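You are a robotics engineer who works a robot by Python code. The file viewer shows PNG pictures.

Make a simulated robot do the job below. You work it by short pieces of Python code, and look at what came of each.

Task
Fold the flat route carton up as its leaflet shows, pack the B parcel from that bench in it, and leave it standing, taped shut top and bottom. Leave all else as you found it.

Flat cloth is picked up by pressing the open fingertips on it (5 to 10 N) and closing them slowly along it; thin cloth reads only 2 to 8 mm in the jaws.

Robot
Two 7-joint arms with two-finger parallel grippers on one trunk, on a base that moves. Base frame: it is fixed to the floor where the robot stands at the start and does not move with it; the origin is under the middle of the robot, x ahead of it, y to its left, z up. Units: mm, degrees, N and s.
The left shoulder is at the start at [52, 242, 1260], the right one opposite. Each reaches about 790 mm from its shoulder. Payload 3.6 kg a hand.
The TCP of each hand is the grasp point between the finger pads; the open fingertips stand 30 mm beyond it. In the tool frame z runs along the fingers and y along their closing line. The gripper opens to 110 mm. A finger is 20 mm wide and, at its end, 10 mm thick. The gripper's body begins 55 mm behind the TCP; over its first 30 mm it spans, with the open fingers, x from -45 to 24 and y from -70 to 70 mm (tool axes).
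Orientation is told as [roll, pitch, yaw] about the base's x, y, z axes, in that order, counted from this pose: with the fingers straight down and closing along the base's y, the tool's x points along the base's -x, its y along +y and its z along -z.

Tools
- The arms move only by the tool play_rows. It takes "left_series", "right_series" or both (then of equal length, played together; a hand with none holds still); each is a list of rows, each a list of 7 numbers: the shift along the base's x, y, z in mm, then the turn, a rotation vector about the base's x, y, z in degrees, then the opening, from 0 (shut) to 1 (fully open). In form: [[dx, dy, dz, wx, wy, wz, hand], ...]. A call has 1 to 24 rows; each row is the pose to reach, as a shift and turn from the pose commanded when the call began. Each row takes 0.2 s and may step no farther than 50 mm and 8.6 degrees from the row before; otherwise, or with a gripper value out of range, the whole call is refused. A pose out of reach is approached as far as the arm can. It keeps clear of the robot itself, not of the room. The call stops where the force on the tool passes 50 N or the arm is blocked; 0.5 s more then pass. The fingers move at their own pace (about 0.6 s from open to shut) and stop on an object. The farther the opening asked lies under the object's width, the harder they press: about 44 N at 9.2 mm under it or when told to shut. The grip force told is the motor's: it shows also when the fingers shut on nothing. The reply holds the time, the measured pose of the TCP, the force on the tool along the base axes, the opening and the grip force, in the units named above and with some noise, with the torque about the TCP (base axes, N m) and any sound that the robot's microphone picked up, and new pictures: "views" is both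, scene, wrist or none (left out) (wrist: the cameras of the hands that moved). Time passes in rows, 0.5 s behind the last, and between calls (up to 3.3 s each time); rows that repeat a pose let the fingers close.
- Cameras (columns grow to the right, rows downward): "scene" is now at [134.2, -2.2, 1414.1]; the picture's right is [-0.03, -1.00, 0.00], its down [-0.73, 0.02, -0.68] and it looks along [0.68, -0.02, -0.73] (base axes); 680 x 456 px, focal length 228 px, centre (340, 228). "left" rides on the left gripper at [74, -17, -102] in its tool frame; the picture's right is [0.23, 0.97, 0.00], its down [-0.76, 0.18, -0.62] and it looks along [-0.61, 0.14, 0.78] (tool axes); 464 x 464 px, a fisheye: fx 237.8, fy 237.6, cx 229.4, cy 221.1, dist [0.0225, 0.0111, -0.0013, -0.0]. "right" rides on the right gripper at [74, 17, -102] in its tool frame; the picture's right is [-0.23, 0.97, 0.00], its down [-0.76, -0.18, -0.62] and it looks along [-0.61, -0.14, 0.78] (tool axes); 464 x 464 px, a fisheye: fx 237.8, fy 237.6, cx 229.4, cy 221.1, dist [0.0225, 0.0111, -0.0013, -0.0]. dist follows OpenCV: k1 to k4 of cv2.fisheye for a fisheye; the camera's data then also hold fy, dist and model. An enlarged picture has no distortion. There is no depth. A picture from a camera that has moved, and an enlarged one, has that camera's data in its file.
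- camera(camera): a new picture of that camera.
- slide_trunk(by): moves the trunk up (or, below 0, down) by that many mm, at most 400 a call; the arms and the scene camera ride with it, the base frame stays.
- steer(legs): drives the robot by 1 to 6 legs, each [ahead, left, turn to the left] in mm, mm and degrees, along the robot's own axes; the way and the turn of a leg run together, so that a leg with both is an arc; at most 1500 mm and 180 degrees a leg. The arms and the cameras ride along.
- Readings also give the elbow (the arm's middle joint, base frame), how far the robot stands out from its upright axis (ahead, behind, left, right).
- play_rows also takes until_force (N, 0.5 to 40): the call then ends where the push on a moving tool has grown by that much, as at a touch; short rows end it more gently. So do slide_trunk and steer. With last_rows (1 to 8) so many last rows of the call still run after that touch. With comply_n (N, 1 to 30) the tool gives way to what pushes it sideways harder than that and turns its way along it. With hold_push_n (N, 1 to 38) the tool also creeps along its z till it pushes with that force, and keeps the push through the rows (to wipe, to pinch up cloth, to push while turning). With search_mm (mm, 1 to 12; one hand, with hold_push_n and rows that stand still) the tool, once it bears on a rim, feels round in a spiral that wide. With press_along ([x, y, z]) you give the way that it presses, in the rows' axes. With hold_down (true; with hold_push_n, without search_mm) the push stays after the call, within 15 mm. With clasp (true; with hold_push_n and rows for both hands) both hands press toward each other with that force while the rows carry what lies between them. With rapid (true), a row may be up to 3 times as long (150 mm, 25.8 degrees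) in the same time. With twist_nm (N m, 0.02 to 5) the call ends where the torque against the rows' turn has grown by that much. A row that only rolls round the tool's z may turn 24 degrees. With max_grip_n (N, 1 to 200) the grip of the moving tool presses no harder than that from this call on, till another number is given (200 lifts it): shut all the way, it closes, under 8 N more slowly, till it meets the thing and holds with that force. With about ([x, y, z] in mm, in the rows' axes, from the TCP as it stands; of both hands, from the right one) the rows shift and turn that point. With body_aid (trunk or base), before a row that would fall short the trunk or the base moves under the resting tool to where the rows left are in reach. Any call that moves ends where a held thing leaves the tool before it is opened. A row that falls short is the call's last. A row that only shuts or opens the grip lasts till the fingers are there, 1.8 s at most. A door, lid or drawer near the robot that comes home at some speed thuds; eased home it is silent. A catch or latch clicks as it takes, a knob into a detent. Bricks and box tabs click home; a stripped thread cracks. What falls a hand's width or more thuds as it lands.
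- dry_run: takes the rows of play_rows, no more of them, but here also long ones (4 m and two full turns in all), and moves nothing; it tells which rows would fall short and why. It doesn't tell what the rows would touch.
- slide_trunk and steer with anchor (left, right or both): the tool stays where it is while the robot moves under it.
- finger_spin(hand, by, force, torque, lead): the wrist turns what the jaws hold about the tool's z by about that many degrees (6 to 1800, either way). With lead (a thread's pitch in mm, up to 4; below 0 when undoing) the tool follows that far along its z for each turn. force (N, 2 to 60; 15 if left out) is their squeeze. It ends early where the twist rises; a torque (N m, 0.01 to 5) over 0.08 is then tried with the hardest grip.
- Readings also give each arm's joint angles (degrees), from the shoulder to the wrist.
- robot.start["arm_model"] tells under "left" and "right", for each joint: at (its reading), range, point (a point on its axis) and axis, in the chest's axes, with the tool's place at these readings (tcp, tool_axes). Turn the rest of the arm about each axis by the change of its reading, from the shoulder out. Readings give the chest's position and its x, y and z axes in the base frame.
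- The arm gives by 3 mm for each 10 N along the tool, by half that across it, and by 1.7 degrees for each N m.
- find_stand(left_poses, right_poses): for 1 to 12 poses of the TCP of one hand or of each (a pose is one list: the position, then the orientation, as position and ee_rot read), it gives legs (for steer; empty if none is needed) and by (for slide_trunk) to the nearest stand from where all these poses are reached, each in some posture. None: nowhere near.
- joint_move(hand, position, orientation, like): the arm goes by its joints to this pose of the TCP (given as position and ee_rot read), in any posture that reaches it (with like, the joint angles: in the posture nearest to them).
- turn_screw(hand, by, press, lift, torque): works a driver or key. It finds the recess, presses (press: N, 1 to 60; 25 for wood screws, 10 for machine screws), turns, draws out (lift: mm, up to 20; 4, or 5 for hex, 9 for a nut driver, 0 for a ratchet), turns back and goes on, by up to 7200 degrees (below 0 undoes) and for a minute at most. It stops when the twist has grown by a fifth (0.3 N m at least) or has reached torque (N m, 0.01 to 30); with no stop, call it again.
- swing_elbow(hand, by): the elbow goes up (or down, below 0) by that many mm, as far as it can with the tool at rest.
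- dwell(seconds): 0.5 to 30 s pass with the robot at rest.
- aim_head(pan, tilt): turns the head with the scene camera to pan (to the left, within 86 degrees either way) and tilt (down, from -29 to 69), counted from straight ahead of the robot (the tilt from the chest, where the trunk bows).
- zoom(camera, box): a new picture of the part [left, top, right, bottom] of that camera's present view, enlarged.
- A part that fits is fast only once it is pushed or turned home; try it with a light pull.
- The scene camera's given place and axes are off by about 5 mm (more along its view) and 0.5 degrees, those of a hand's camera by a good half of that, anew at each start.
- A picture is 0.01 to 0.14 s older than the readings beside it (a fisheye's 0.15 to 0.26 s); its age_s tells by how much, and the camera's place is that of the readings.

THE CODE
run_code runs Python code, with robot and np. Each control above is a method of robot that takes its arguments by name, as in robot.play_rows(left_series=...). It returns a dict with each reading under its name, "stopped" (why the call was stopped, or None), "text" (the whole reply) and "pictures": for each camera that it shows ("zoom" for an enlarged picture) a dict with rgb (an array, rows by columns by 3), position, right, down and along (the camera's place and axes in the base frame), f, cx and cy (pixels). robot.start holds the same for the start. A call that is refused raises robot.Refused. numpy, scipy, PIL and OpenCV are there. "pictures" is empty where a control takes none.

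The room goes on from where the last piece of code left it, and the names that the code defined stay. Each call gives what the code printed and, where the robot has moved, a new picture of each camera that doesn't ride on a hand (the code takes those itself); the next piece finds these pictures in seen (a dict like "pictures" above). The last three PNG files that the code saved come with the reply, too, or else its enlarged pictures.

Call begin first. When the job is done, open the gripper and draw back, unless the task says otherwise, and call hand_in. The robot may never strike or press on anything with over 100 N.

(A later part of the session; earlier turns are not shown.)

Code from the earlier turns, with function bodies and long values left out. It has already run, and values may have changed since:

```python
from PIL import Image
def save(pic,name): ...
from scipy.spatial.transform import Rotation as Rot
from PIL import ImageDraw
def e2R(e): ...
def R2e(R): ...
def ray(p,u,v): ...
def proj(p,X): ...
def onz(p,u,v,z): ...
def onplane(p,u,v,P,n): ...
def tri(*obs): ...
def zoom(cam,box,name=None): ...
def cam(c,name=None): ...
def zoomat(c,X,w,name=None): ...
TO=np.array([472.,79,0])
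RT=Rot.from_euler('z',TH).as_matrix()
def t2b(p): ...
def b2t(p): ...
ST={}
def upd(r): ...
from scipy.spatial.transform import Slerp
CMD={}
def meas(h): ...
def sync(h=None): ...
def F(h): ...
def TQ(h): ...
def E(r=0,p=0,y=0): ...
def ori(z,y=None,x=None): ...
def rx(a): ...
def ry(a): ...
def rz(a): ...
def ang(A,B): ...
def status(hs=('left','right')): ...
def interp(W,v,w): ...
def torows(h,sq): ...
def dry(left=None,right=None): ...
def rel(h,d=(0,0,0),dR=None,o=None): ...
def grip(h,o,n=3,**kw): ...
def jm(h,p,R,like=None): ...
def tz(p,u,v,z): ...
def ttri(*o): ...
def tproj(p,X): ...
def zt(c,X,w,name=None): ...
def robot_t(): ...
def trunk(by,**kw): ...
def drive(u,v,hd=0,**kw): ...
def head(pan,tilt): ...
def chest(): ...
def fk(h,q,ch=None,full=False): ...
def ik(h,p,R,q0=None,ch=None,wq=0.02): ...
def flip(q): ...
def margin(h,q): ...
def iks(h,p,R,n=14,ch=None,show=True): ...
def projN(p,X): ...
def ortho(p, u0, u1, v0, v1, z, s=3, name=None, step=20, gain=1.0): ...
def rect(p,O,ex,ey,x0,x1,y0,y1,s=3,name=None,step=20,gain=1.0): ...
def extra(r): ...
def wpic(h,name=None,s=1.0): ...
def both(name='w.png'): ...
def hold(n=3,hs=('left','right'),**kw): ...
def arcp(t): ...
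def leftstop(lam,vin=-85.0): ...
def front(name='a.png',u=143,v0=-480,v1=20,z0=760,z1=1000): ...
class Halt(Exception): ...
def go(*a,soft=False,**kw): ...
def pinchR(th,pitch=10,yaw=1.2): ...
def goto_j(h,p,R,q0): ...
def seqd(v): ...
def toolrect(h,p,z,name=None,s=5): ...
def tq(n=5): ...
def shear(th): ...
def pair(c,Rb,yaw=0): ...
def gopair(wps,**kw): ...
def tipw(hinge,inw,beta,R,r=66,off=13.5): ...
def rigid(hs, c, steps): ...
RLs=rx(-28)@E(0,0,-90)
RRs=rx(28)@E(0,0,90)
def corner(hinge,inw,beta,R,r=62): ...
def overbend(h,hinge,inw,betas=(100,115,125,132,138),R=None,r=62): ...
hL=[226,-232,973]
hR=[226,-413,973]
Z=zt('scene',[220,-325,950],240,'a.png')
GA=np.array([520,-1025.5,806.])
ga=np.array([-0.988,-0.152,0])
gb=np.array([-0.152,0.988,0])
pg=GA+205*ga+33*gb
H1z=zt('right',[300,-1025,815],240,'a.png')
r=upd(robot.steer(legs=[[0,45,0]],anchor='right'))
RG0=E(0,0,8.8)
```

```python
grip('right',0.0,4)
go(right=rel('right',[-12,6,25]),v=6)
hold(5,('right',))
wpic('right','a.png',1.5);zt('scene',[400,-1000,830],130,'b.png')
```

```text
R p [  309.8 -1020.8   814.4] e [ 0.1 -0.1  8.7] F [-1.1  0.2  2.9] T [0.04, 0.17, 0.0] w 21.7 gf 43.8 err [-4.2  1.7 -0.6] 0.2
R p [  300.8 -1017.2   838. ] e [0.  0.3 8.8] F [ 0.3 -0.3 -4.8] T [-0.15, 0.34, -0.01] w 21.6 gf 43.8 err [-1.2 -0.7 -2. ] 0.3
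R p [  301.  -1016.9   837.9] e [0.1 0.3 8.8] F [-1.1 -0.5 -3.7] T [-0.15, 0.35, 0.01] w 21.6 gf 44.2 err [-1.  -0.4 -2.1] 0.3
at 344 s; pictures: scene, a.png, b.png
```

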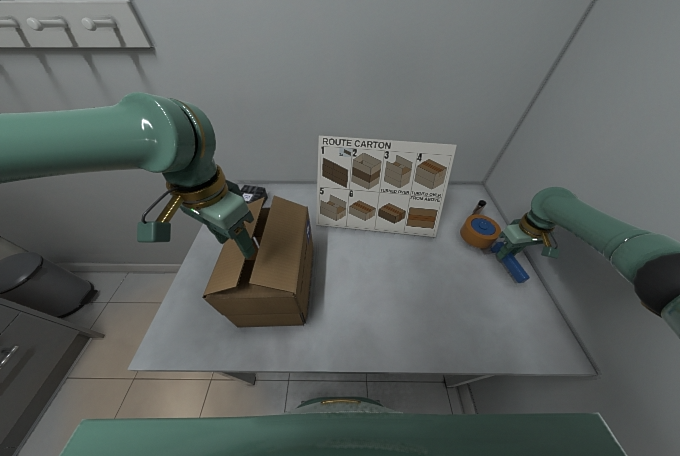

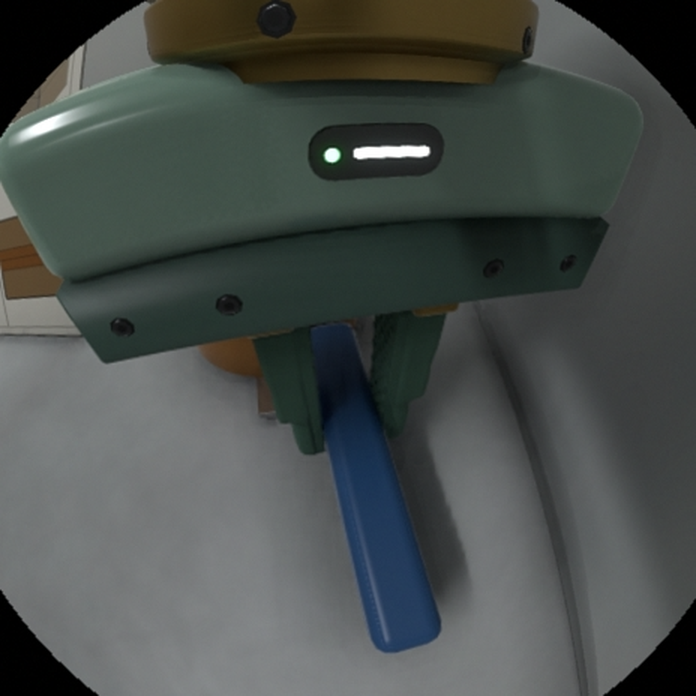

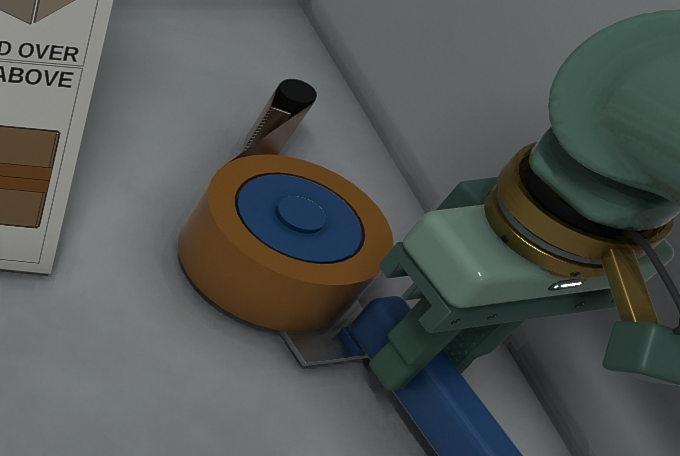

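```python
go(right=[([200,-960,845],E(0,0,8.8)),([165,-790,845],E(0,0,0))],v=20)
go(right=([165,-790,820],E()),v=8)
go(right=([165,-790,808],E()),v=2,until_force=3)
hold(3,('right',))
grip('right',0.45,4)
go(right=rel('right',[0,0,75]),v=20)
H2=cam('right');H2z=zt('right',[170,-790,815],260,'a.png')
ortho(H2z,40,260,-860,-700,822,4,'b.png',step=10,gain=1.5)
Z=zt('scene',[230,-780,800],170,'c.png')
```

```text
R p [ 162.7 -790.1  843.4] e [0.  0.  0.4] F [-0.6  0.3 -4.6] T [-0.08, 0.37, 0.02] w 21.6 gf 44.5 err [-2.3 -0.1 -1.6] 0.4
R p [ 164.8 -789.8  831.9] e [ 0.1 -1.5  0.3] F [-6.5 -2.2 29.6] T [-0.17, -0.23, 0.03] w 21.6 gf 44.4 err [-0.2  0.2 11.9] 1.5
STOP stopped in row 2 (right hand): the force on the tool changed by as much as was asked; the commanded pose now l
R p [ 165.4 -788.6  833.5] e [ 0.  -0.6  0.2] F [ 0.7 -0.3  0.5] T [-0.06, 0.2, -0.03] w 21.6 gf 43.2 err [0. 0. 0.] 0.0
R p [ 164.8 -788.8  832.8] e [ 0.1 -0.6  0.1] F [ 1.9 -0.7  1.2] T [0.03, 0.13, -0.06] w 21.6 gf 43.8 err [-0.6 -0.1 -0.7] 0.1
R p [ 164.2 -788.9  832.6] e [ 0.  -0.7 -0.1] F [-0.4  0.1  0.3] T [-0.0, -0.01, -0.04] w 49.7 gf 0.0 err [-1.1 -0.3 -0.9] 0.3
R p [ 166.4 -790.4  906.1] e [-0.  -0.2  0.1] F [-0.2  0.1 -0.7] T [0.0, 0.0, -0.01] w 49.7 gf 0.1 err [ 1.  -1.7 -2.4] 0.4
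at 353 s; pictures: scene, a.png, b.png, c.png
```

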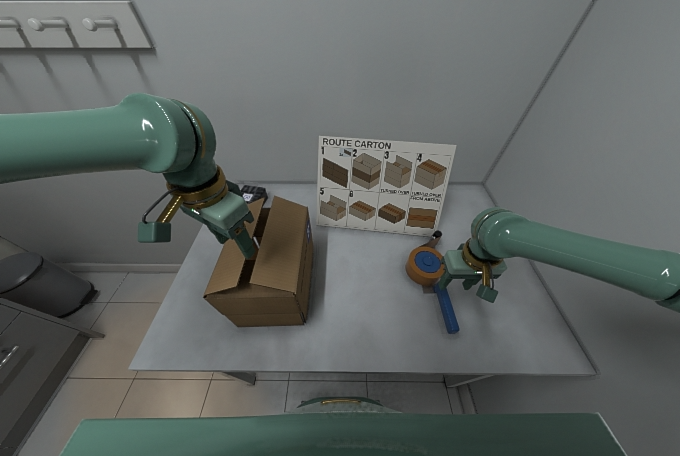

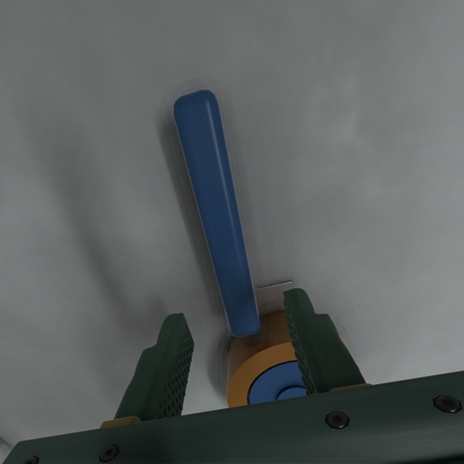

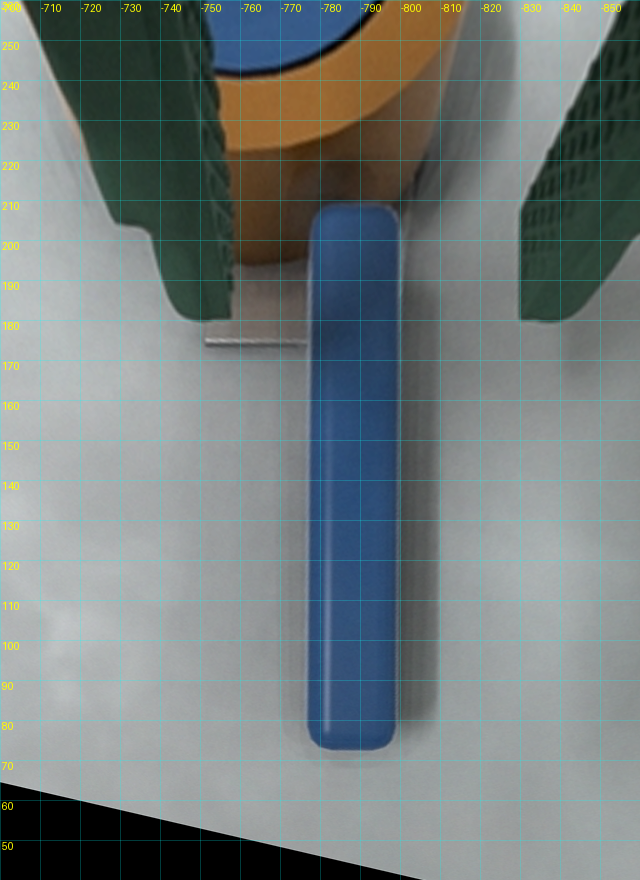

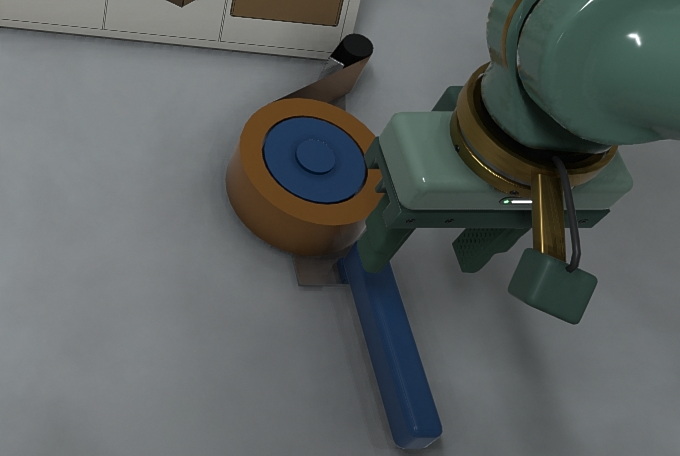

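```python
print('plate corner',ttri((H2z,292,281),(Z,298,285)))
print('hub',ttri((H2z,293,401),(Z,315,154)))
go(right=([260,-770,960],E(0,-10,0)),v=25)
H3=cam('right');H3z=zt('right',[270,-780,815],250,'a.png')
go(right=([130,-640,900],E(-35,-10,0)),v=25)
H4=cam('right');H4z=zt('right',[220,-780,810],280,'b.png')
Z=zt('scene',[230,-780,800],170,'c.png')
```

```text
plate corner (array([ 193.8, -746.2,  782.5]), [1.7, 1.7])
hub (array([ 274.2, -761.8,  834.8]), [0.3, 0.3])
R p [ 260.6 -770.1  957.3] e [ 0.1 -9.3 -0.1] F [-0.  -0.3 -0.6] T [-0.01, 0.02, 0.0] w 49.7 gf 0.0 err [ 0.6 -0.1 -2.7] 0.7
R p [ 127.2 -640.5  897.7] e [-35.   -9.7  -0.4] F [-0.4  0.7 -0.4] T [0.03, -0.02, -0.01] w 49.7 gf 0.1 err [-2.8 -0.5 -2.3] 0.5
at 357 s; pictures: scene, a.png, b.png, c.png
```

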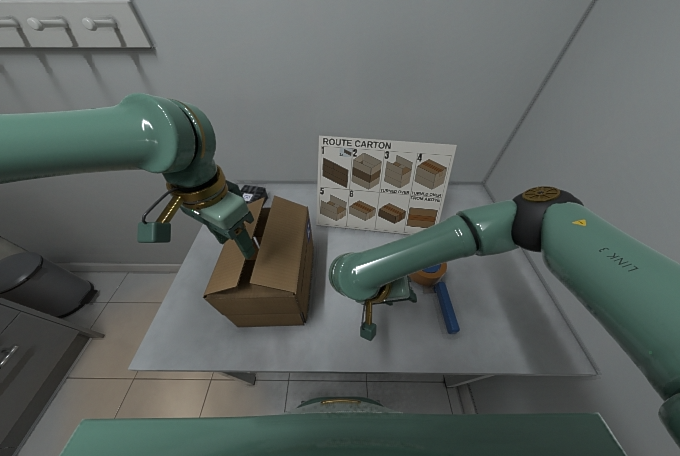

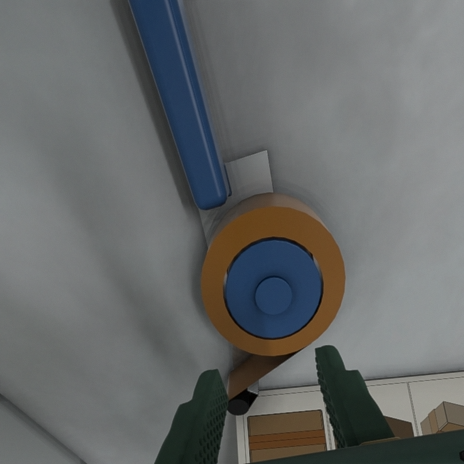

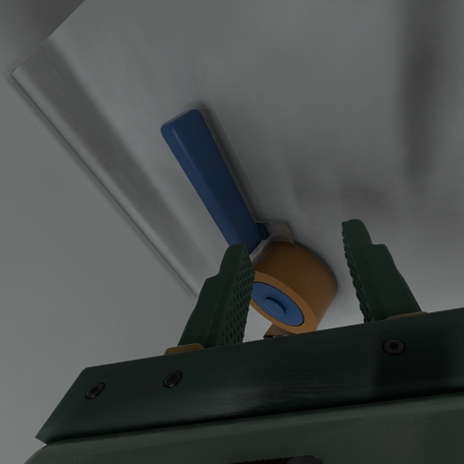

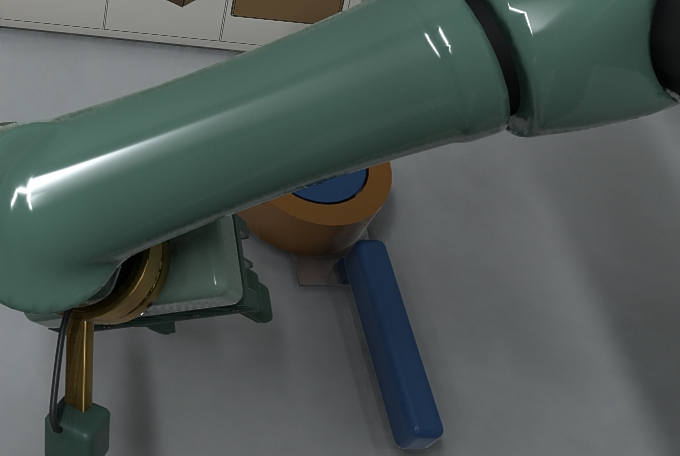

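```python
print('plate corner',ttri((H2z,292,281),(H3z,267,150),(H4z,287,221),(Z,298,285)))
print('hub',ttri((H2z,293,401),(H3z,273,296),(H4z,276,305)))
print('roller',tz(H3z,238,407,833))
rect(H4z,[0,-777.5,0],[1,0,0],[0,0,1],50,260,760,860,4,'a.png',step=10,gain=2)
ortho(H3z,130,400,-850,-700,782,3.3,'b.png',step=10,gain=1.5)
ortho(H3z,130,400,-850,-700,832,3.3,'c.png',step=10,gain=1.5)
```

```text
plate corner (array([ 191. , -745.9,  781.8]), [1.1, 1.8, 5.0, 4.4])
hub (array([ 266.1, -760.7,  835.2]), [5.7, 2.6, 4.0])
roller [ 370.3 -819.   833. ]
at 357 s; pictures: a.png, b.png, c.png
```

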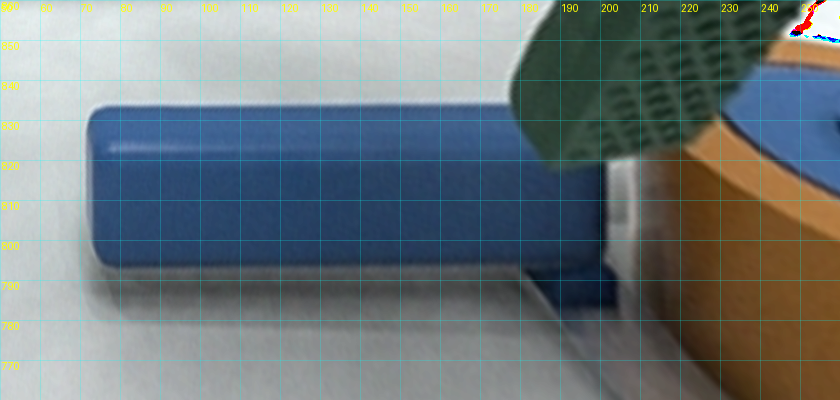

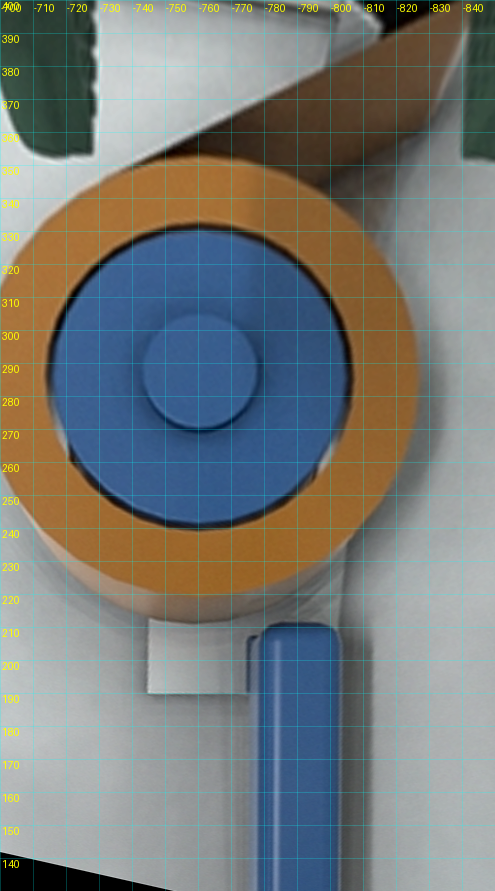

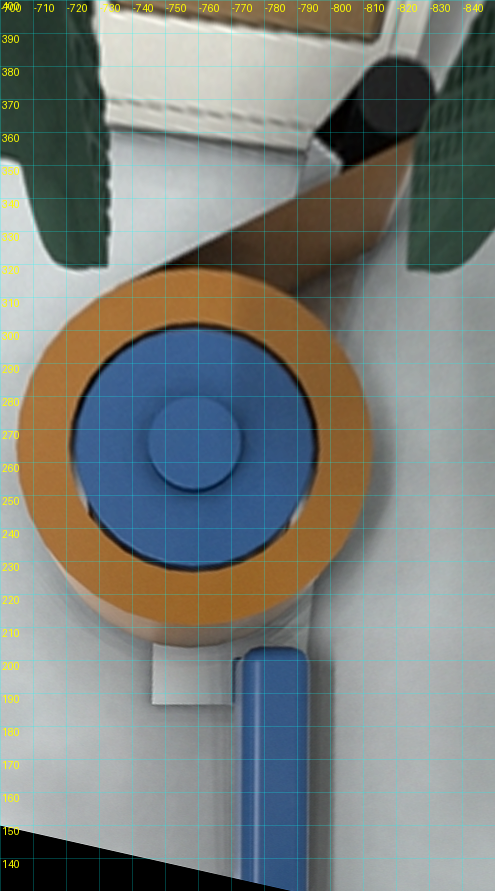

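```python
def Rgun(phi):
    f=np.radians(phi);return np.column_stack([[-np.cos(f),0,np.sin(f)],[np.sin(f),0,np.cos(f)],[0,1,0]])
gam=np.radians(40)
G_R=np.column_stack([[np.cos(gam),0,np.sin(gam)],[0,1,0],[-np.sin(gam),0,np.cos(gam)]])  # tool axes in gun frame
G_p=np.array([222,32,-4.])  # TCP in gun frame (origin: roller middle)
def gunpose(P,phi,Q=np.eye(3)):
    Rg=Q@Rgun(phi);return (np.array(P,float)+Rg@G_p,Rg@G_R)
def chest_at(u,v,z): 
    tilt=(1445-z)*0.028
    return (np.array([u+max(0,(1445-z))*0.18,v,z]),ry(max(tilt,0)))
q=np.array([65,45,-75,90,80,-100,60.])
for ru in (-230,-340):
  for P,phi in [([365,-322,930],55),([365,-322,930],75),([365,-322,990],55),([226,-322,986],55),([88,-322,986],55),([88,-322,930],35),([88,-322,930],55),([88,-322,930],75)]:
    p,R=gunpose(P,phi);qq,e=ik('right',p,R,q,chest_at(ru,-330,1350),wq=0.02)
    print(ru,P,phi,p,qq,round(e,1),round(margin('right',qq)))
```

```text
-230 [365, -322, 930] 55 [ 263.9 -326.  1130.2] [ 43.2  23.7 -46.6 103.5  76.6 -64.7 142.6] 0.0 29
-230 [365, -322, 930] 75 [ 338.5 -326.  1152.7] [ 67.3  19.9 -61.1  73.3 110.2 -67.8 139.8] 0.0 32
-230 [365, -322, 990] 55 [ 263.9 -326.  1190.2] [ 52.   25.7 -48.5 106.9  81.2 -68.9 151.7] 0.0 20
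-230 [226, -322, 986] 55 [ 124.9 -326.  1186.2] [ 28.7  20.1 -37.7 137.   72.1 -93.7 169. ] 0.0 3
-230 [88, -322, 986] 55 [ -13.1 -326.  1186.2] [  14.2    5.   -32.5  141.    89.5 -118.5  169. ] 78.9 3
-230 [88, -322, 930] 35 [ -75.5 -326.  1083.5] [-47.5  15.7 -37.2 141.   34.2 -29.3  77. ] 27.4 3
-230 [88, -322, 930] 55 [ -13.1 -326.  1130.2] [ -6.7  14.7 -34.  141.   64.5 -81.9 136.5] 57.9 3
-230 [88, -322, 930] 75 [  61.5 -326.  1152.7] [  -2.1  -20.   -16.7  141.    86.4 -144.5  169. ] 15.7 3
-340 [365, -322, 930] 55 [ 263.9 -326.  1130.2] [ 58.8  16.6 -52.6  71.5  93.3 -56.7 120.1] 0.0 40
-340 [365, -322, 930] 75 [ 338.5 -326.  1152.7] [ 81.7  -5.3 -52.8  11.2 120.9 -75.  105.9] 14.6 9
-340 [365, -322, 990] 55 [ 263.9 -326.  1190.2] [ 64.8  18.1 -53.3  75.3  95.2 -61.4 128.5] 0.0 41
-340 [226, -322, 986] 55 [ 124.9 -326.  1186.2] [ 47.8  26.4 -46.9 113.7  78.2 -71.7 156.1] 0.0 16
-340 [88, -322, 986] 55 [ -13.1 -326.  1186.2] [  22.    14.1  -34.1  141.    73.4 -103.2  169. ] 4.9 3
-340 [88, -322, 930] 35 [ -75.5 -326.  1083.5] [-20.7  12.1 -32.5 141.   40.2 -60.1 107.9] 1.5 3
-340 [88, -322, 930] 55 [ -13.1 -326.  1130.2] [ 16.2  22.2 -39.9 138.1  61.2 -84.3 159.3] 0.0 6
-340 [88, -322, 930] 75 [  61.5 -326.  1152.7] [ 43.5  28.3 -47.5 117.9  89.9 -79.  169. ] 4.8 3
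at 357 s; pictures: none, as the robot has not moved
```

```python
qB=np.array([65,45,-75,90,-110,70,-60.])
for ru,cases in ((-250,[([365,-322,930],55),([365,-322,930],75),([365,-322,990],55),([280,-322,986],55)]),(-400,[([280,-322,986],55),([88,-322,986],55),([88,-322,930],35),([88,-322,930],55),([88,-322,930],75),([60,-322,930],90)])):
  for P,phi in cases:
    p,R=gunpose(P,phi);qq,e=ik('right',p,R,qB,chest_at(ru,-330,1350),wq=0.02)
    print(ru,P,phi,qq,round(e,1),round(margin('right',qq)),fk('right',qq,chest_at(ru,-330,1350),True)[2][3])
for yaw in (0,-30,30,60):
    print('yaw',yaw);o=iks('right',[149,-787,812],E(0,-40,yaw),n=16,ch=chest_at(-330,-510,1260),show=False)
    for sg in (1,-1):
        c=[x for x in o if x[1][5]*sg>0]
        if c: print('   ',round(c[0][0]),c[0][1])
```

```text
-250 [365, -322, 930] 55 [  60.4   31.   -68.5   98.5 -123.4   45.3  -60. ] 0.0 41 [  30.1 -709.2 1208.2]
-250 [365, -322, 930] 75 [ 71.5  18.1 -65.8  65.7 -99.6  65.6 -81.9] 0.0 41 [  74.9 -643.5 1250.5]
-250 [365, -322, 990] 55 [  66.8   31.7  -66.9  101.9 -122.5   51.5  -57.1] 0.0 41 [  43. -713. 1238.]
-250 [280, -322, 986] 55 [  59.7   36.6  -65.   121.8 -139.6   57.9  -42.6] 0.0 22 [  16.6 -736.4 1214.9]
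-400 [280, -322, 986] 55 [  69.9   25.1  -66.6   83.4 -110.3   50.6  -73.4] 0.0 48 [ -88.  -680.  1246.7]
-400 [88, -322, 986] 55 [  56.3   37.8  -64.3  130.6 -147.7   62.7  -37.4] 0.0 13 [-144.6 -742.1 1203.7]
-400 [88, -322, 930] 35 [ -10.5    9.   -26.3  132.6 -161.    63.5 -110.2] 8.6 3 [-408.5 -607.8 1041.3]
-400 [88, -322, 930] 55 [  47.2   37.6  -65.2  127.  -151.6   56.5  -40.8] 0.0 12 [-169.9 -741.1 1170.5]
-400 [88, -322, 930] 75 [  64.4   32.9  -68.3  104.6 -114.5   58.9  -51.3] 0.0 39 [-114.8 -718.6 1228.2]
-400 [60, -322, 930] 90 [  68.1   27.   -67.5   88.  -100.5   69.4  -60.7] 0.0 50 [ -95.1 -689.6 1238.9]
yaw 0
    3 [  9.1 -20.   26.5 100.4 161.   70.5 127.6]
    44 [ 19.4  43.8 -45.9 100.3  25.1 -60.3  70.2]
yaw -30
    3 [  43.7   42.3  -78.5   97.3  161.    89.  -105.6]
    47 [ 37.2  40.9 -69.4  97.3  30.7 -89.6 121.4]
yaw 30
    16 [  11.2   39.6  -25.7   94.6 -148.2   50.9  156.1]
    49 [ 21.6  49.9 -45.7  94.6  55.  -39.4  15. ]
yaw 60
    61 [ 49.4  55.  -80.3  81.1 -80.5  33.5 110.5]
    63 [ 26.6  47.  -41.9  81.1 100.1 -54.1 -43.1]
at 357 s; pictures: none, as the robot has not moved
```

```python
gam=np.radians(35)
G_R=np.column_stack([[-np.cos(gam),0,-np.sin(gam)],[0,-1,0],[-np.sin(gam),0,np.cos(gam)]])
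G_p=np.array([215,32,-5.])
RLY=np.column_stack([[-1,0,0],[0,1,0],[0,0,-1.]])
RGr=RLY@G_R;print(RGr.round(2),np.linalg.det(RGr))
go(left=([100,-150,1150],E(0,0,-30)))
go(right=[([150,-760,980],E(0,0,30)),([150,-780,960],E(0,0,110)),([130,-787,930],ry(-15)@E(0,0,180)),([120,-787,880],RGr,0.45)])
print(ST['right_joint angles'],b2t(ST['right_elbow']))
H5=cam('right');H5z=zt('right',[190,-787,815],240,'a.png')
ortho(H5z,100,320,-860,-700,824,4,'b.png',step=10,gain=1.5)
```

```text
[[ 0.8  0.   0.6]
 [ 0.  -1.   0. ]
 [ 0.6  0.  -0.8]] 1.0
L p [ 100.  -150.6 1149.2] e [ -0.3  -0.1 -29.8] F [-0.  -0.3  0.2] T [-0.01, 0.0, 0.0] w 55.5 gf 0.1 err [-0.  -0.6 -0.8] 0.4
R p [ 118.1 -789.4  879.5] e [   0.1   35.5 -179.6] F [-0.6 -0.4  0. ] T [0.03, -0.0, -0.03] w 49.7 gf 0.0 err [-1.9 -2.4 -0.5] 0.6
[33.3, 70.5, -80.3, 134.4, 23.3, -75.8, -72.5] [  -93.4 -1034.6  1146.7]
at 366 s; pictures: scene, a.png, b.png
```

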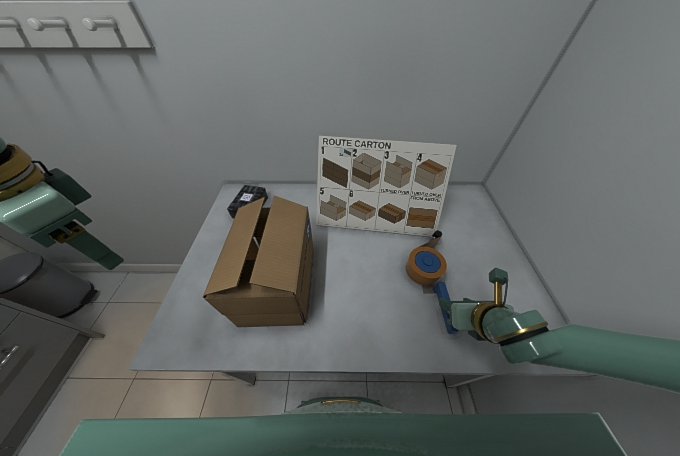

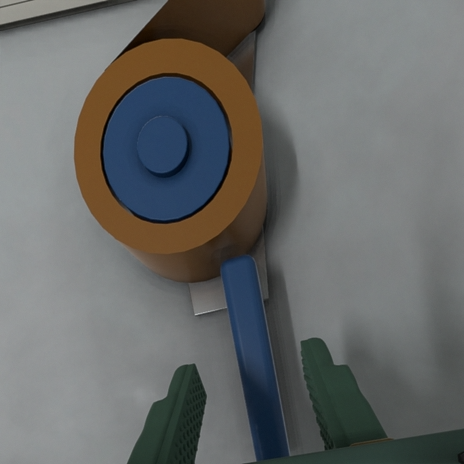

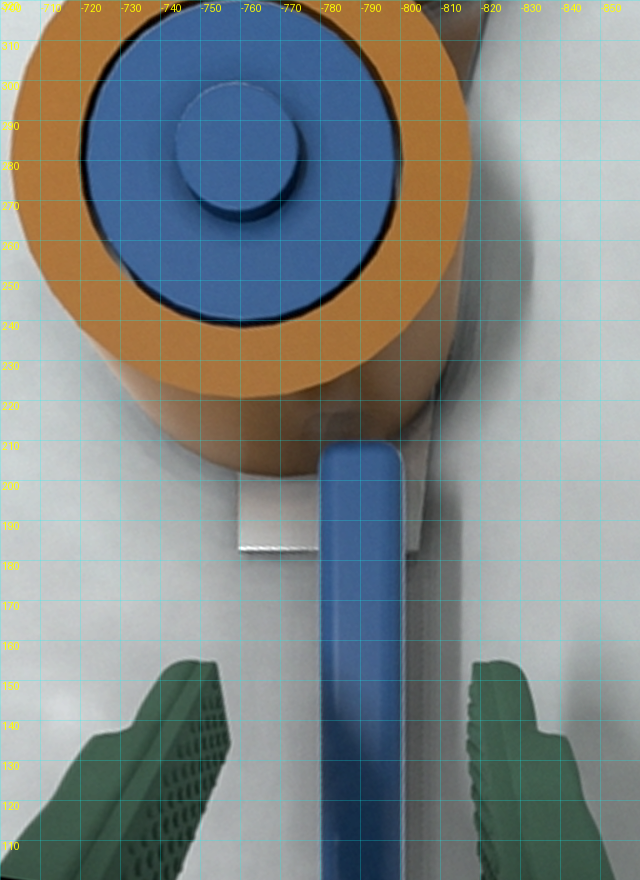

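```python
print(ST['stands out'])
r=upd(robot.steer(legs=[[-70,110,0]],anchor='right'));extra(r);sync();print(robot_t(),b2t(ST['right_elbow']),ST['stands out'],ST['right_joint angles'])
status()
go(right=([140,-790,848],RGr,0.42),v=12)
hold(2,('right',))
H5z=zt('right',[190,-787,815],240,'a.png')
ortho(H5z,100,320,-860,-700,824,4,'b.png',step=10,gain=1.5)
print(b2t(ST['right_elbow']),ST['stands out'])
```

```text
[377.0, 297.0, 614.0, 591.0]
(array([-293.9, -406.7]), np.float64(0.9000000000000012)) [-175.4 -942.8 1193.3] [430.0, 307.0, 614.0, 611.0] [40.7, 79.4, -77.6, 117.2, 31.4, -46.7, -94.6]
L p [  28.   -44.3 1149.7] e [ -0.1   0.2 -29.7] F [0.3 0.7 0.6] T [-0.0, -0.01, -0.01] w 55.5 gf 0.0 err [0. 0. 0.] 0.0
R p [ 119.1 -790.7  877.5] e [   0.1   35.6 -179.9] F [0.2 1.2 0.7] T [0.0, 0.0, 0.01] w 49.7 gf 0.0 err [0. 0. 0.] 0.0
R p [ 139.1 -788.9  848. ] e [   0.1   34.9 -179.8] F [-0.7  0.5  0. ] T [0.03, -0.01, -0.01] w 46.7 gf 0.1 err [-0.9  1.1 -0. ] 0.2
R p [ 139.6 -788.6  848.3] e [   0.1   34.9 -179.8] F [ 0.4  0.1 -1.2] T [-0.0, -0.02, -0.01] w 46.7 gf 0.0 err [-0.4  1.4  0.3] 0.2
[-160.2 -935.4 1170.2] [450.0, 307.0, 614.0, 600.0]
at 371 s; pictures: scene, a.png, b.png
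```

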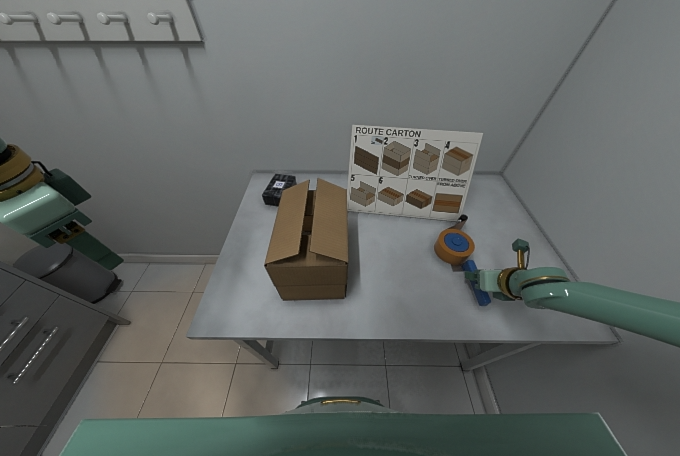

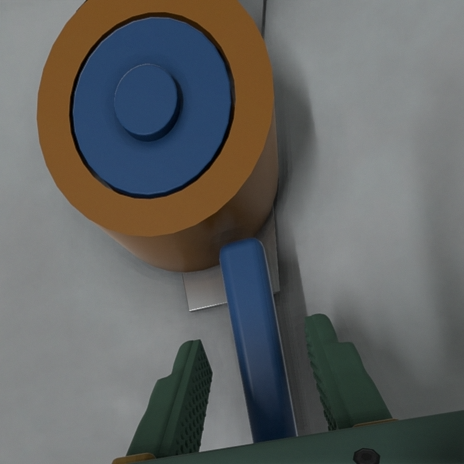

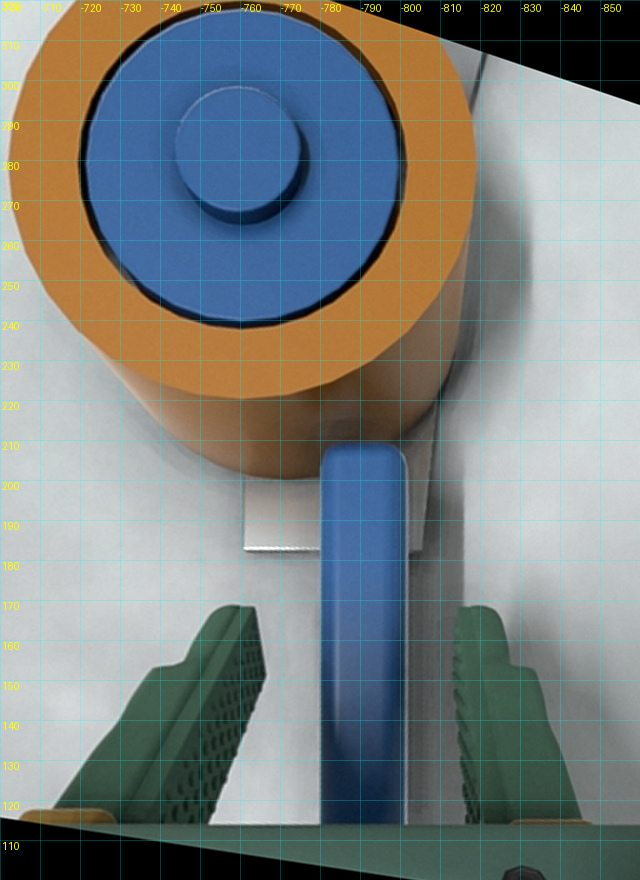

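```python
go(right=([164,-790.5,814],RGr),v=6,until_force=5)
def gun_now():
    p,R=meas('right');Rg=R@G_R.T;return p-Rg@G_p,Rg
def gun_cmd():
    p,R=CMD['right'];Rg=R@G_R.T;return p-Rg@G_p,Rg
def gp(P,Rg): return (np.array(P,float)+Rg@G_p,Rg@G_R)
P0,Rg0=gun_cmd();print(P0)
sl=Slerp([0,1],Rot.from_matrix([Rg0,Rgun(75)]))
wps=[gp(P0+[-15,5,45],Rg0)]+[gp(np.array([364,-815,860])*(1-s)+np.array([260,-660,900])*s+[0,0,40*np.sin(np.pi*s)],sl(s).as_matrix()) for s in np.linspace(0,1,9)[1:]]
dry(right=wps)
```

```text
R p [ 163.  -790.   814.3] e [   0.1   34.9 -179.8] F [ 0.6 -0.4 -1.1] T [0.01, -0.01, -0.01] w 46.7 gf 0.0 err [-1.   0.5  0.3] 0.2
[ 379.  -822.5  809. ]
every row is in reach
at 373 s; pictures: scene
```

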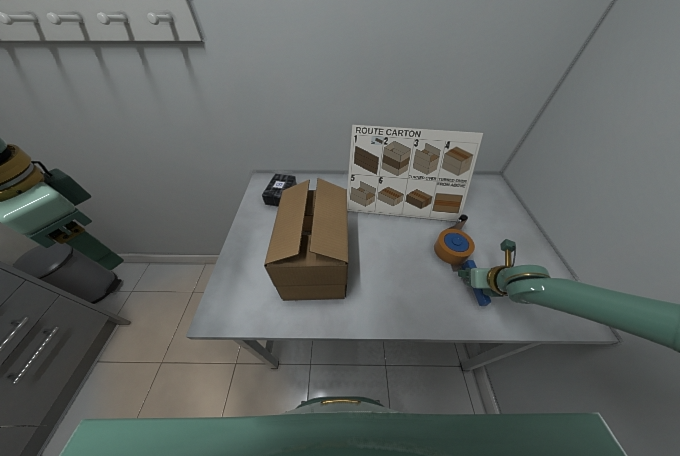

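```python
grip('right',0.0,4)
go(right=wps,v=35,w=7)
hold(3,('right',))
print(ST['right_joint angles'],b2t(ST['right_elbow']),gun_now()[0])
Z=zt('scene',gun_now()[0]+[0,0,110],200,'a.png');wpic('right','b.png')
```

```text
R p [ 163.3 -790.   814.2] e [   0.1   35.  -179.7] F [-0.7 -0.2 -0.1] T [-0.02, 0.03, 0.03] w 21.8 gf 44.3 err [-0.7  0.5  0.2] 0.3
R p [ 235.9 -664.2 1119.7] e [-25.2 -52.2 110.3] F [-0.3  0.1 -4.2] T [-0.03, 0.17, 0.01] w 21.8 gf 44.0 err [0.7 0.8 3.7] 0.2
R p [ 236.  -664.3 1119.5] e [-25.2 -52.2 110.4] F [-0.7 -0.3 -5.1] T [0.02, 0.15, 0.02] w 21.8 gf 43.8 err [0.7 0.7 3.5] 0.1
[70.9, 61.7, -62.0, 86.9, 150.0, -78.7, -61.3] [ -68.6 -904.8 1204.6] [ 261.2 -659.5  903.6]
at 380 s; pictures: scene, a.png, b.png
```

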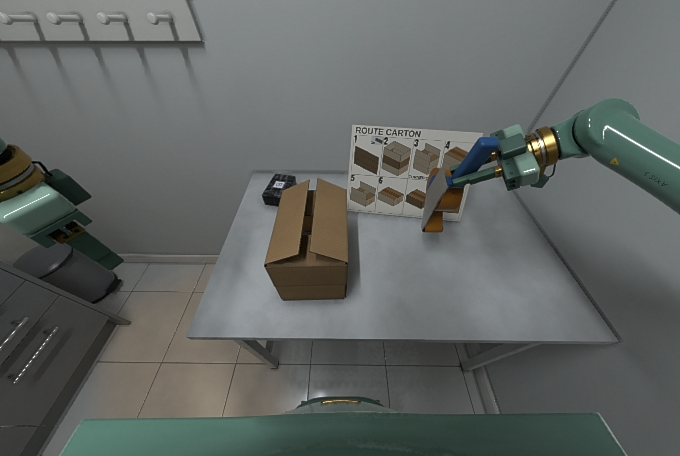

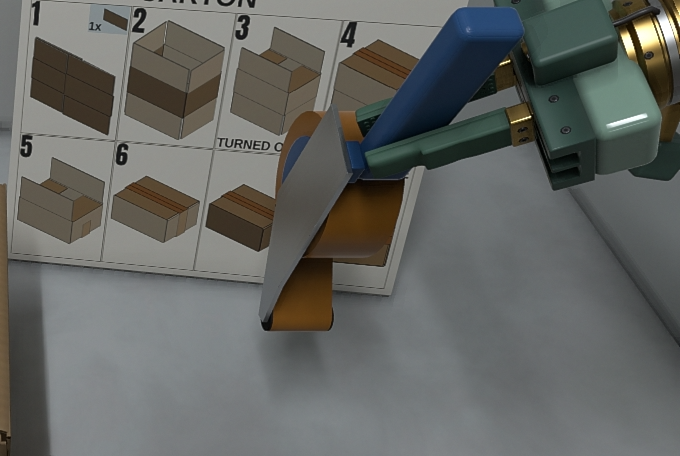

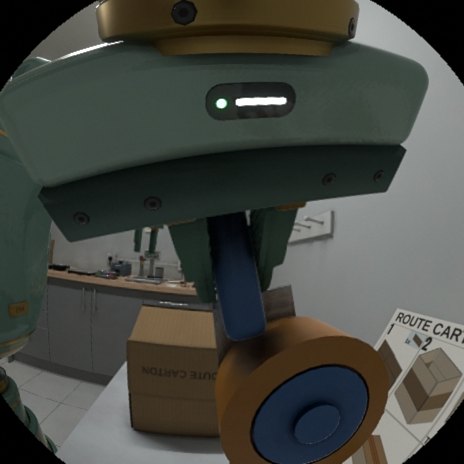

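```python
def gun_lines():
    t=np.linspace(0,2*np.pi,40);Ls=[]
    for c in (-24.5,24.5):
        Ls.append(np.c_[12*np.cos(t),12*np.sin(t),np.full(40,c)])
        Ls.append(np.c_[106+54*np.cos(t),60+54*np.sin(t),np.full(40,c)])
    Ls.append(np.c_[106+14*np.cos(t),60+14*np.sin(t),np.full(40,-29.)])
    for c in (-15,15): Ls.append(np.array([[169,21,c],[299,21,c],[299,43,c],[169,43,c],[169,21,c]]))
    Ls.append(np.array([[9.8,24.8,-24],[9.8,24.8,24]]))
    for b in (-12,12): Ls.append(np.array([[0,b,-24.5],[0,b,24.5]]))
    Ls.append(np.array([[-12,0,-24.5],[-12,0,24.5]]))
    return Ls
def overlay(p,name=None,s=1,pose=None):
    P,Rg=pose or gun_now();im=Image.fromarray(p['rgb']);im=im.resize((im.width*s,im.height*s),Image.LANCZOS);d=ImageDraw.Draw(im)
    for Lq in gun_lines():
        X=P+Lq@Rg.T;a,b=projN(p,X@RT.T+TO);d.line(list(zip((a+.5)*s,(b+.5)*s)),fill=(0,255,0))
    if name: im.save(name)
    return im
overlay(Z,'a.png',2)
overlay(cam('right'),'b.png',2)
```

```text
at 380 s; pictures: a.png, b.png
```

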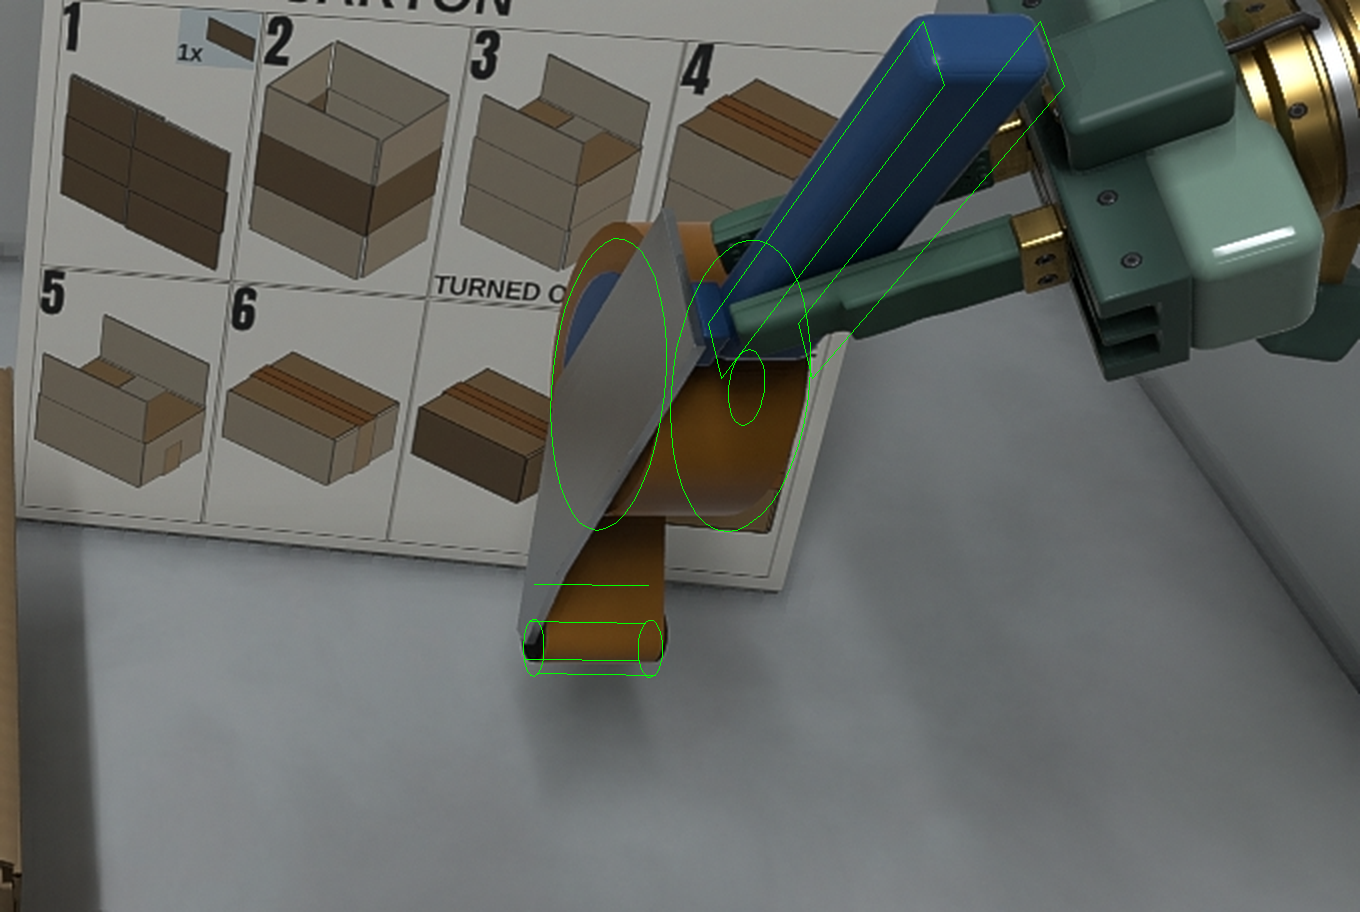

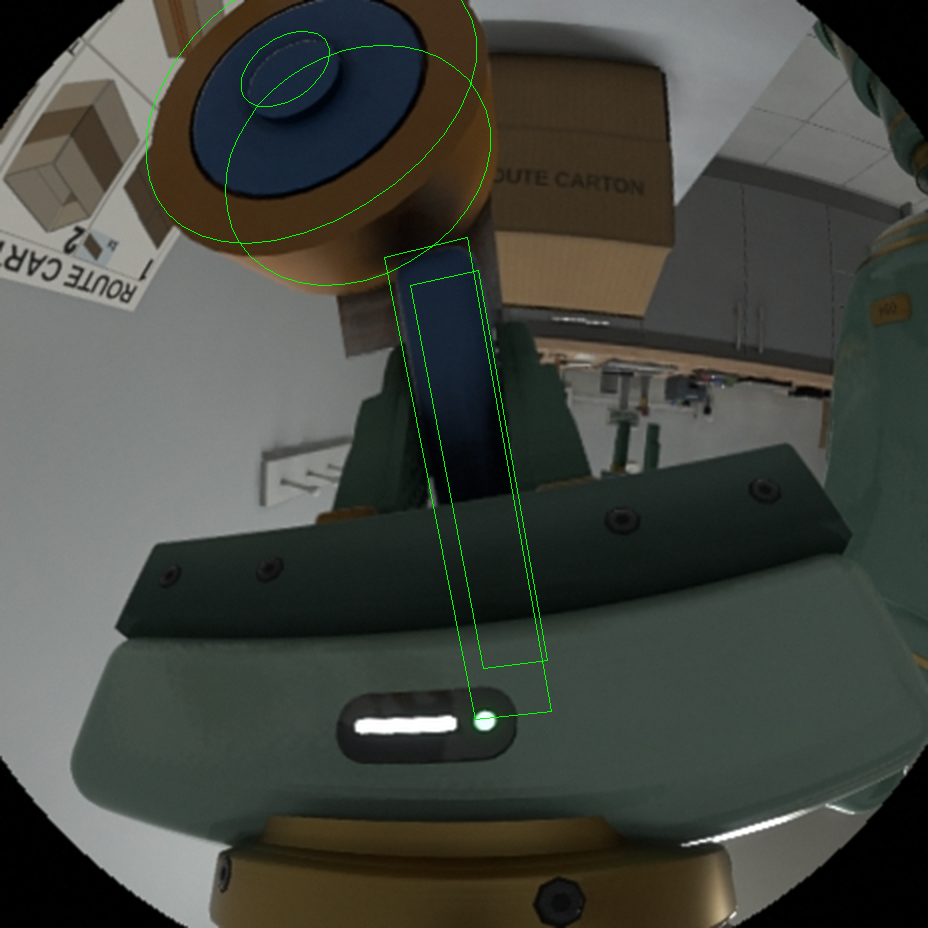

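```python
go(right=gp([220,-640,980],Rgun(75)))
trunk(90)
drive(-205,-330)
def lhold(c,az=55,lean=45,o=70/110):
    a=np.radians(az);l=np.radians(lean)
    z=np.array([np.cos(a)*np.sin(l),-np.sin(a)*np.sin(l),-np.cos(l)]);x=np.array([-np.cos(a)*np.cos(l),np.sin(a)*np.cos(l),-np.sin(l)])
    return (np.array(c,float)-30*z-10*x,ori(z,x=x),o)
status();print(ST['left_joint angles'],ST['right_joint angles'],gun_now()[0])
dry(left=[lhold([152,-322,1080]),lhold([152,-322,974])],right=[gp([380,-400,1100],Rgun(85)),gp([370,-322,930],Rgun(85))])
Z=zt('scene',[225,-322,950],240,'a.png')
ortho(Z,60,400,-440,-210,972,2.2,'b.png',gain=1.4)
```

```text
R p [ 198.1 -645.3 1198.9] e [-25.2 -52.2 110.4] F [-0.5  0.7 -4.1] T [0.01, 0.17, 0.05] w 21.8 gf 44.7 err [ 2.8 -0.3  2.9] 0.1
chest [-275.1 -404.2 1348.9] [-465.0, 298.0]
robot (array([-202.4, -325.1]), np.float64(0.7000000000000002)) None
L p [ 117.4   33.4 1239.6] e [ -0.1   0.2 -29.8] F [ 0.4 -0.8  0.3] T [0.02, 0.05, 0.01] w 55.5 gf 0.0 err [0. 0. 0.] 0.0
R p [ 284.8 -567.9 1287.6] e [-25.3 -52.1 110.3] F [-0.6  0.2 -3.1] T [-0.02, 0.16, -0.01] w 21.8 gf 44.0 err [0. 0. 0.] 0.0
[90.1, 80.1, -70.8, 127.0, 147.8, -130.8, 65.0] [61.9, 57.7, -38.7, 94.9, 144.7, -92.0, -38.1] [ 310.4 -563.5 1071.7]
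every row is in reach
at 385 s; pictures: scene, a.png, b.png
```

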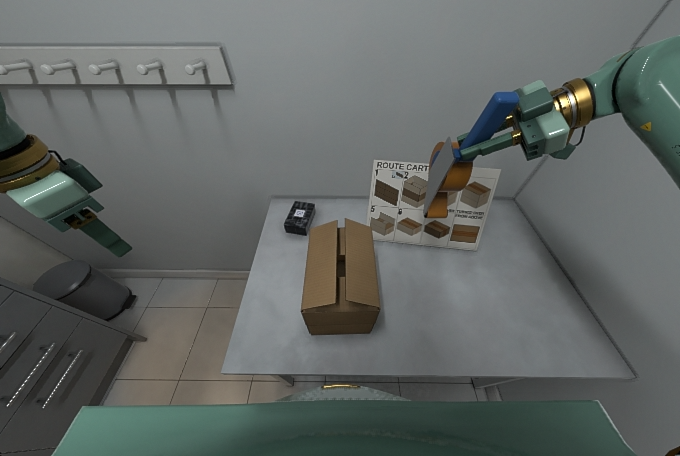

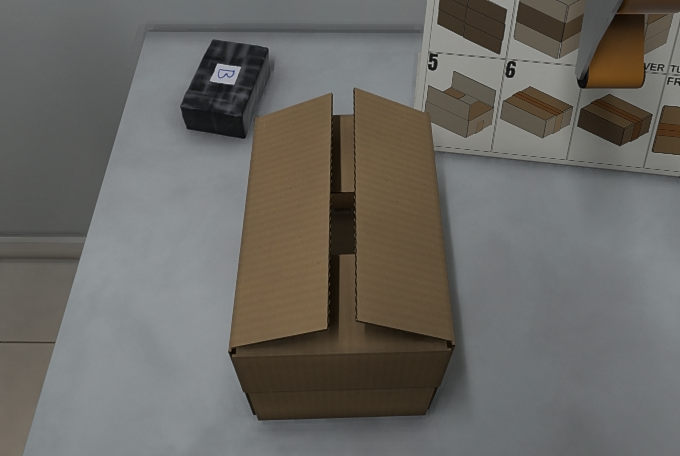

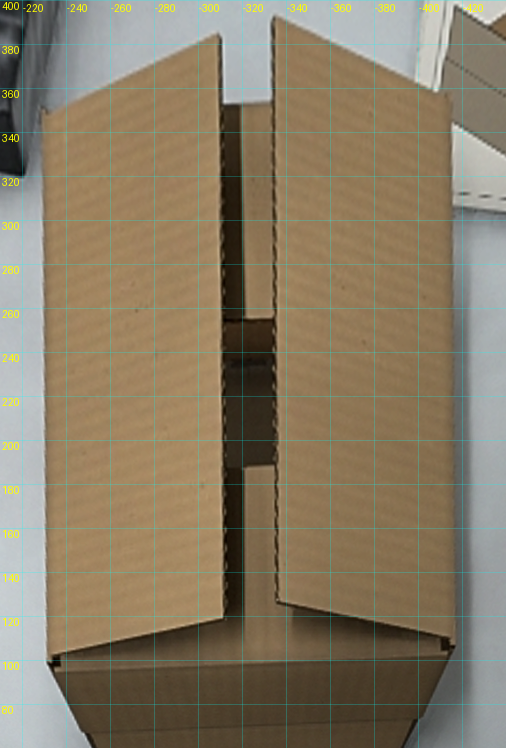

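```python
go(left=[lhold([152,-250,1130]),lhold([152,-323.5,1035])])
print(ST['left_joint angles'],b2t(ST['left_elbow']))
go(left=lhold([152,-323.5,995]),v=8)
go(left=lhold([152,-323.5,978]),v=4)
for i in range(6):
    go(left=rel('left',[0,0,-2.5]),v=2.5)
    if F('left')[2]>17: break
Z=zt('scene',[225,-322,950],240,'a.png');wpic('left','b.png',1.5)
```

```text
L p [ 146.5 -310.8 1064.1] e [  0.1 -45.  -55.2] F [-0.6 -0.   0.4] T [0.02, 0.01, -0.02] w 69.4 gf 0.1 err [2.6 1.1 0.8] 0.1
[45.9, 36.8, -75.5, 130.4, 49.3, -72.7, 53.1] [  18.1   80.2 1161.4]
L p [ 143.5 -309.4 1024.4] e [  0.1 -45.2 -55.1] F [-0.2 -0.7  3.7] T [-0.08, -0.06, 0.02] w 69.8 gf 0.3 err [-0.3  2.5  1.1] 0.2
L p [ 143.5 -310.  1007.3] e [  0.2 -45.3 -55.2] F [ 1.2 -0.4  5.3] T [-0.1, -0.07, -0.01] w 69.8 gf 0.3 err [-0.4  1.9  1. ] 0.3
L p [ 143.9 -311.4 1006. ] e [  0.3 -45.3 -55.4] F [ 1.6 -0.7  4.8] T [-0.11, -0.04, 0.02] w 69.8 gf 0.2 err [-0.   0.5  2.2] 0.4
L p [ 142.3 -310.8 1003.4] e [  0.4 -45.3 -55.4] F [ 0.4 -0.1  5.8] T [-0.1, -0.06, 0.0] w 69.8 gf 0.1 err [-1.5  1.1  2.1] 0.4
L p [ 144.  -311.1 1002. ] e [  0.2 -45.3 -55.3] F [-0.9 -1.5  6.3] T [-0.15, -0.01, -0.05] w 69.4 gf 0.1 err [0.1 0.9 3.2] 0.4
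L p [ 144.1 -311.2 1001.8] e [  0.2 -45.5 -55.5] F [-0.7  0.3 12.4] T [-0.12, -0.06, -0.06] w 69.8 gf 0.3 err [0.2 0.7 5.5] 0.6
L p [ 144.1 -311.6 1001.6] e [  0.2 -45.8 -55.4] F [-1.3  0.6 16.3] T [-0.21, -0.05, -0.03] w 69.8 gf 0.3 err [0.2 0.3 7.8] 0.9
L p [ 144.8 -311.5 1001.5] e [  0.2 -46.  -55.4] F [-0.   0.7 23.2] T [-0.27, -0.18, 0.03] w 69.2 gf 0.2 err [ 0.9  0.5 10.2] 1.0
at 393 s; pictures: scene, a.png, b.png
```

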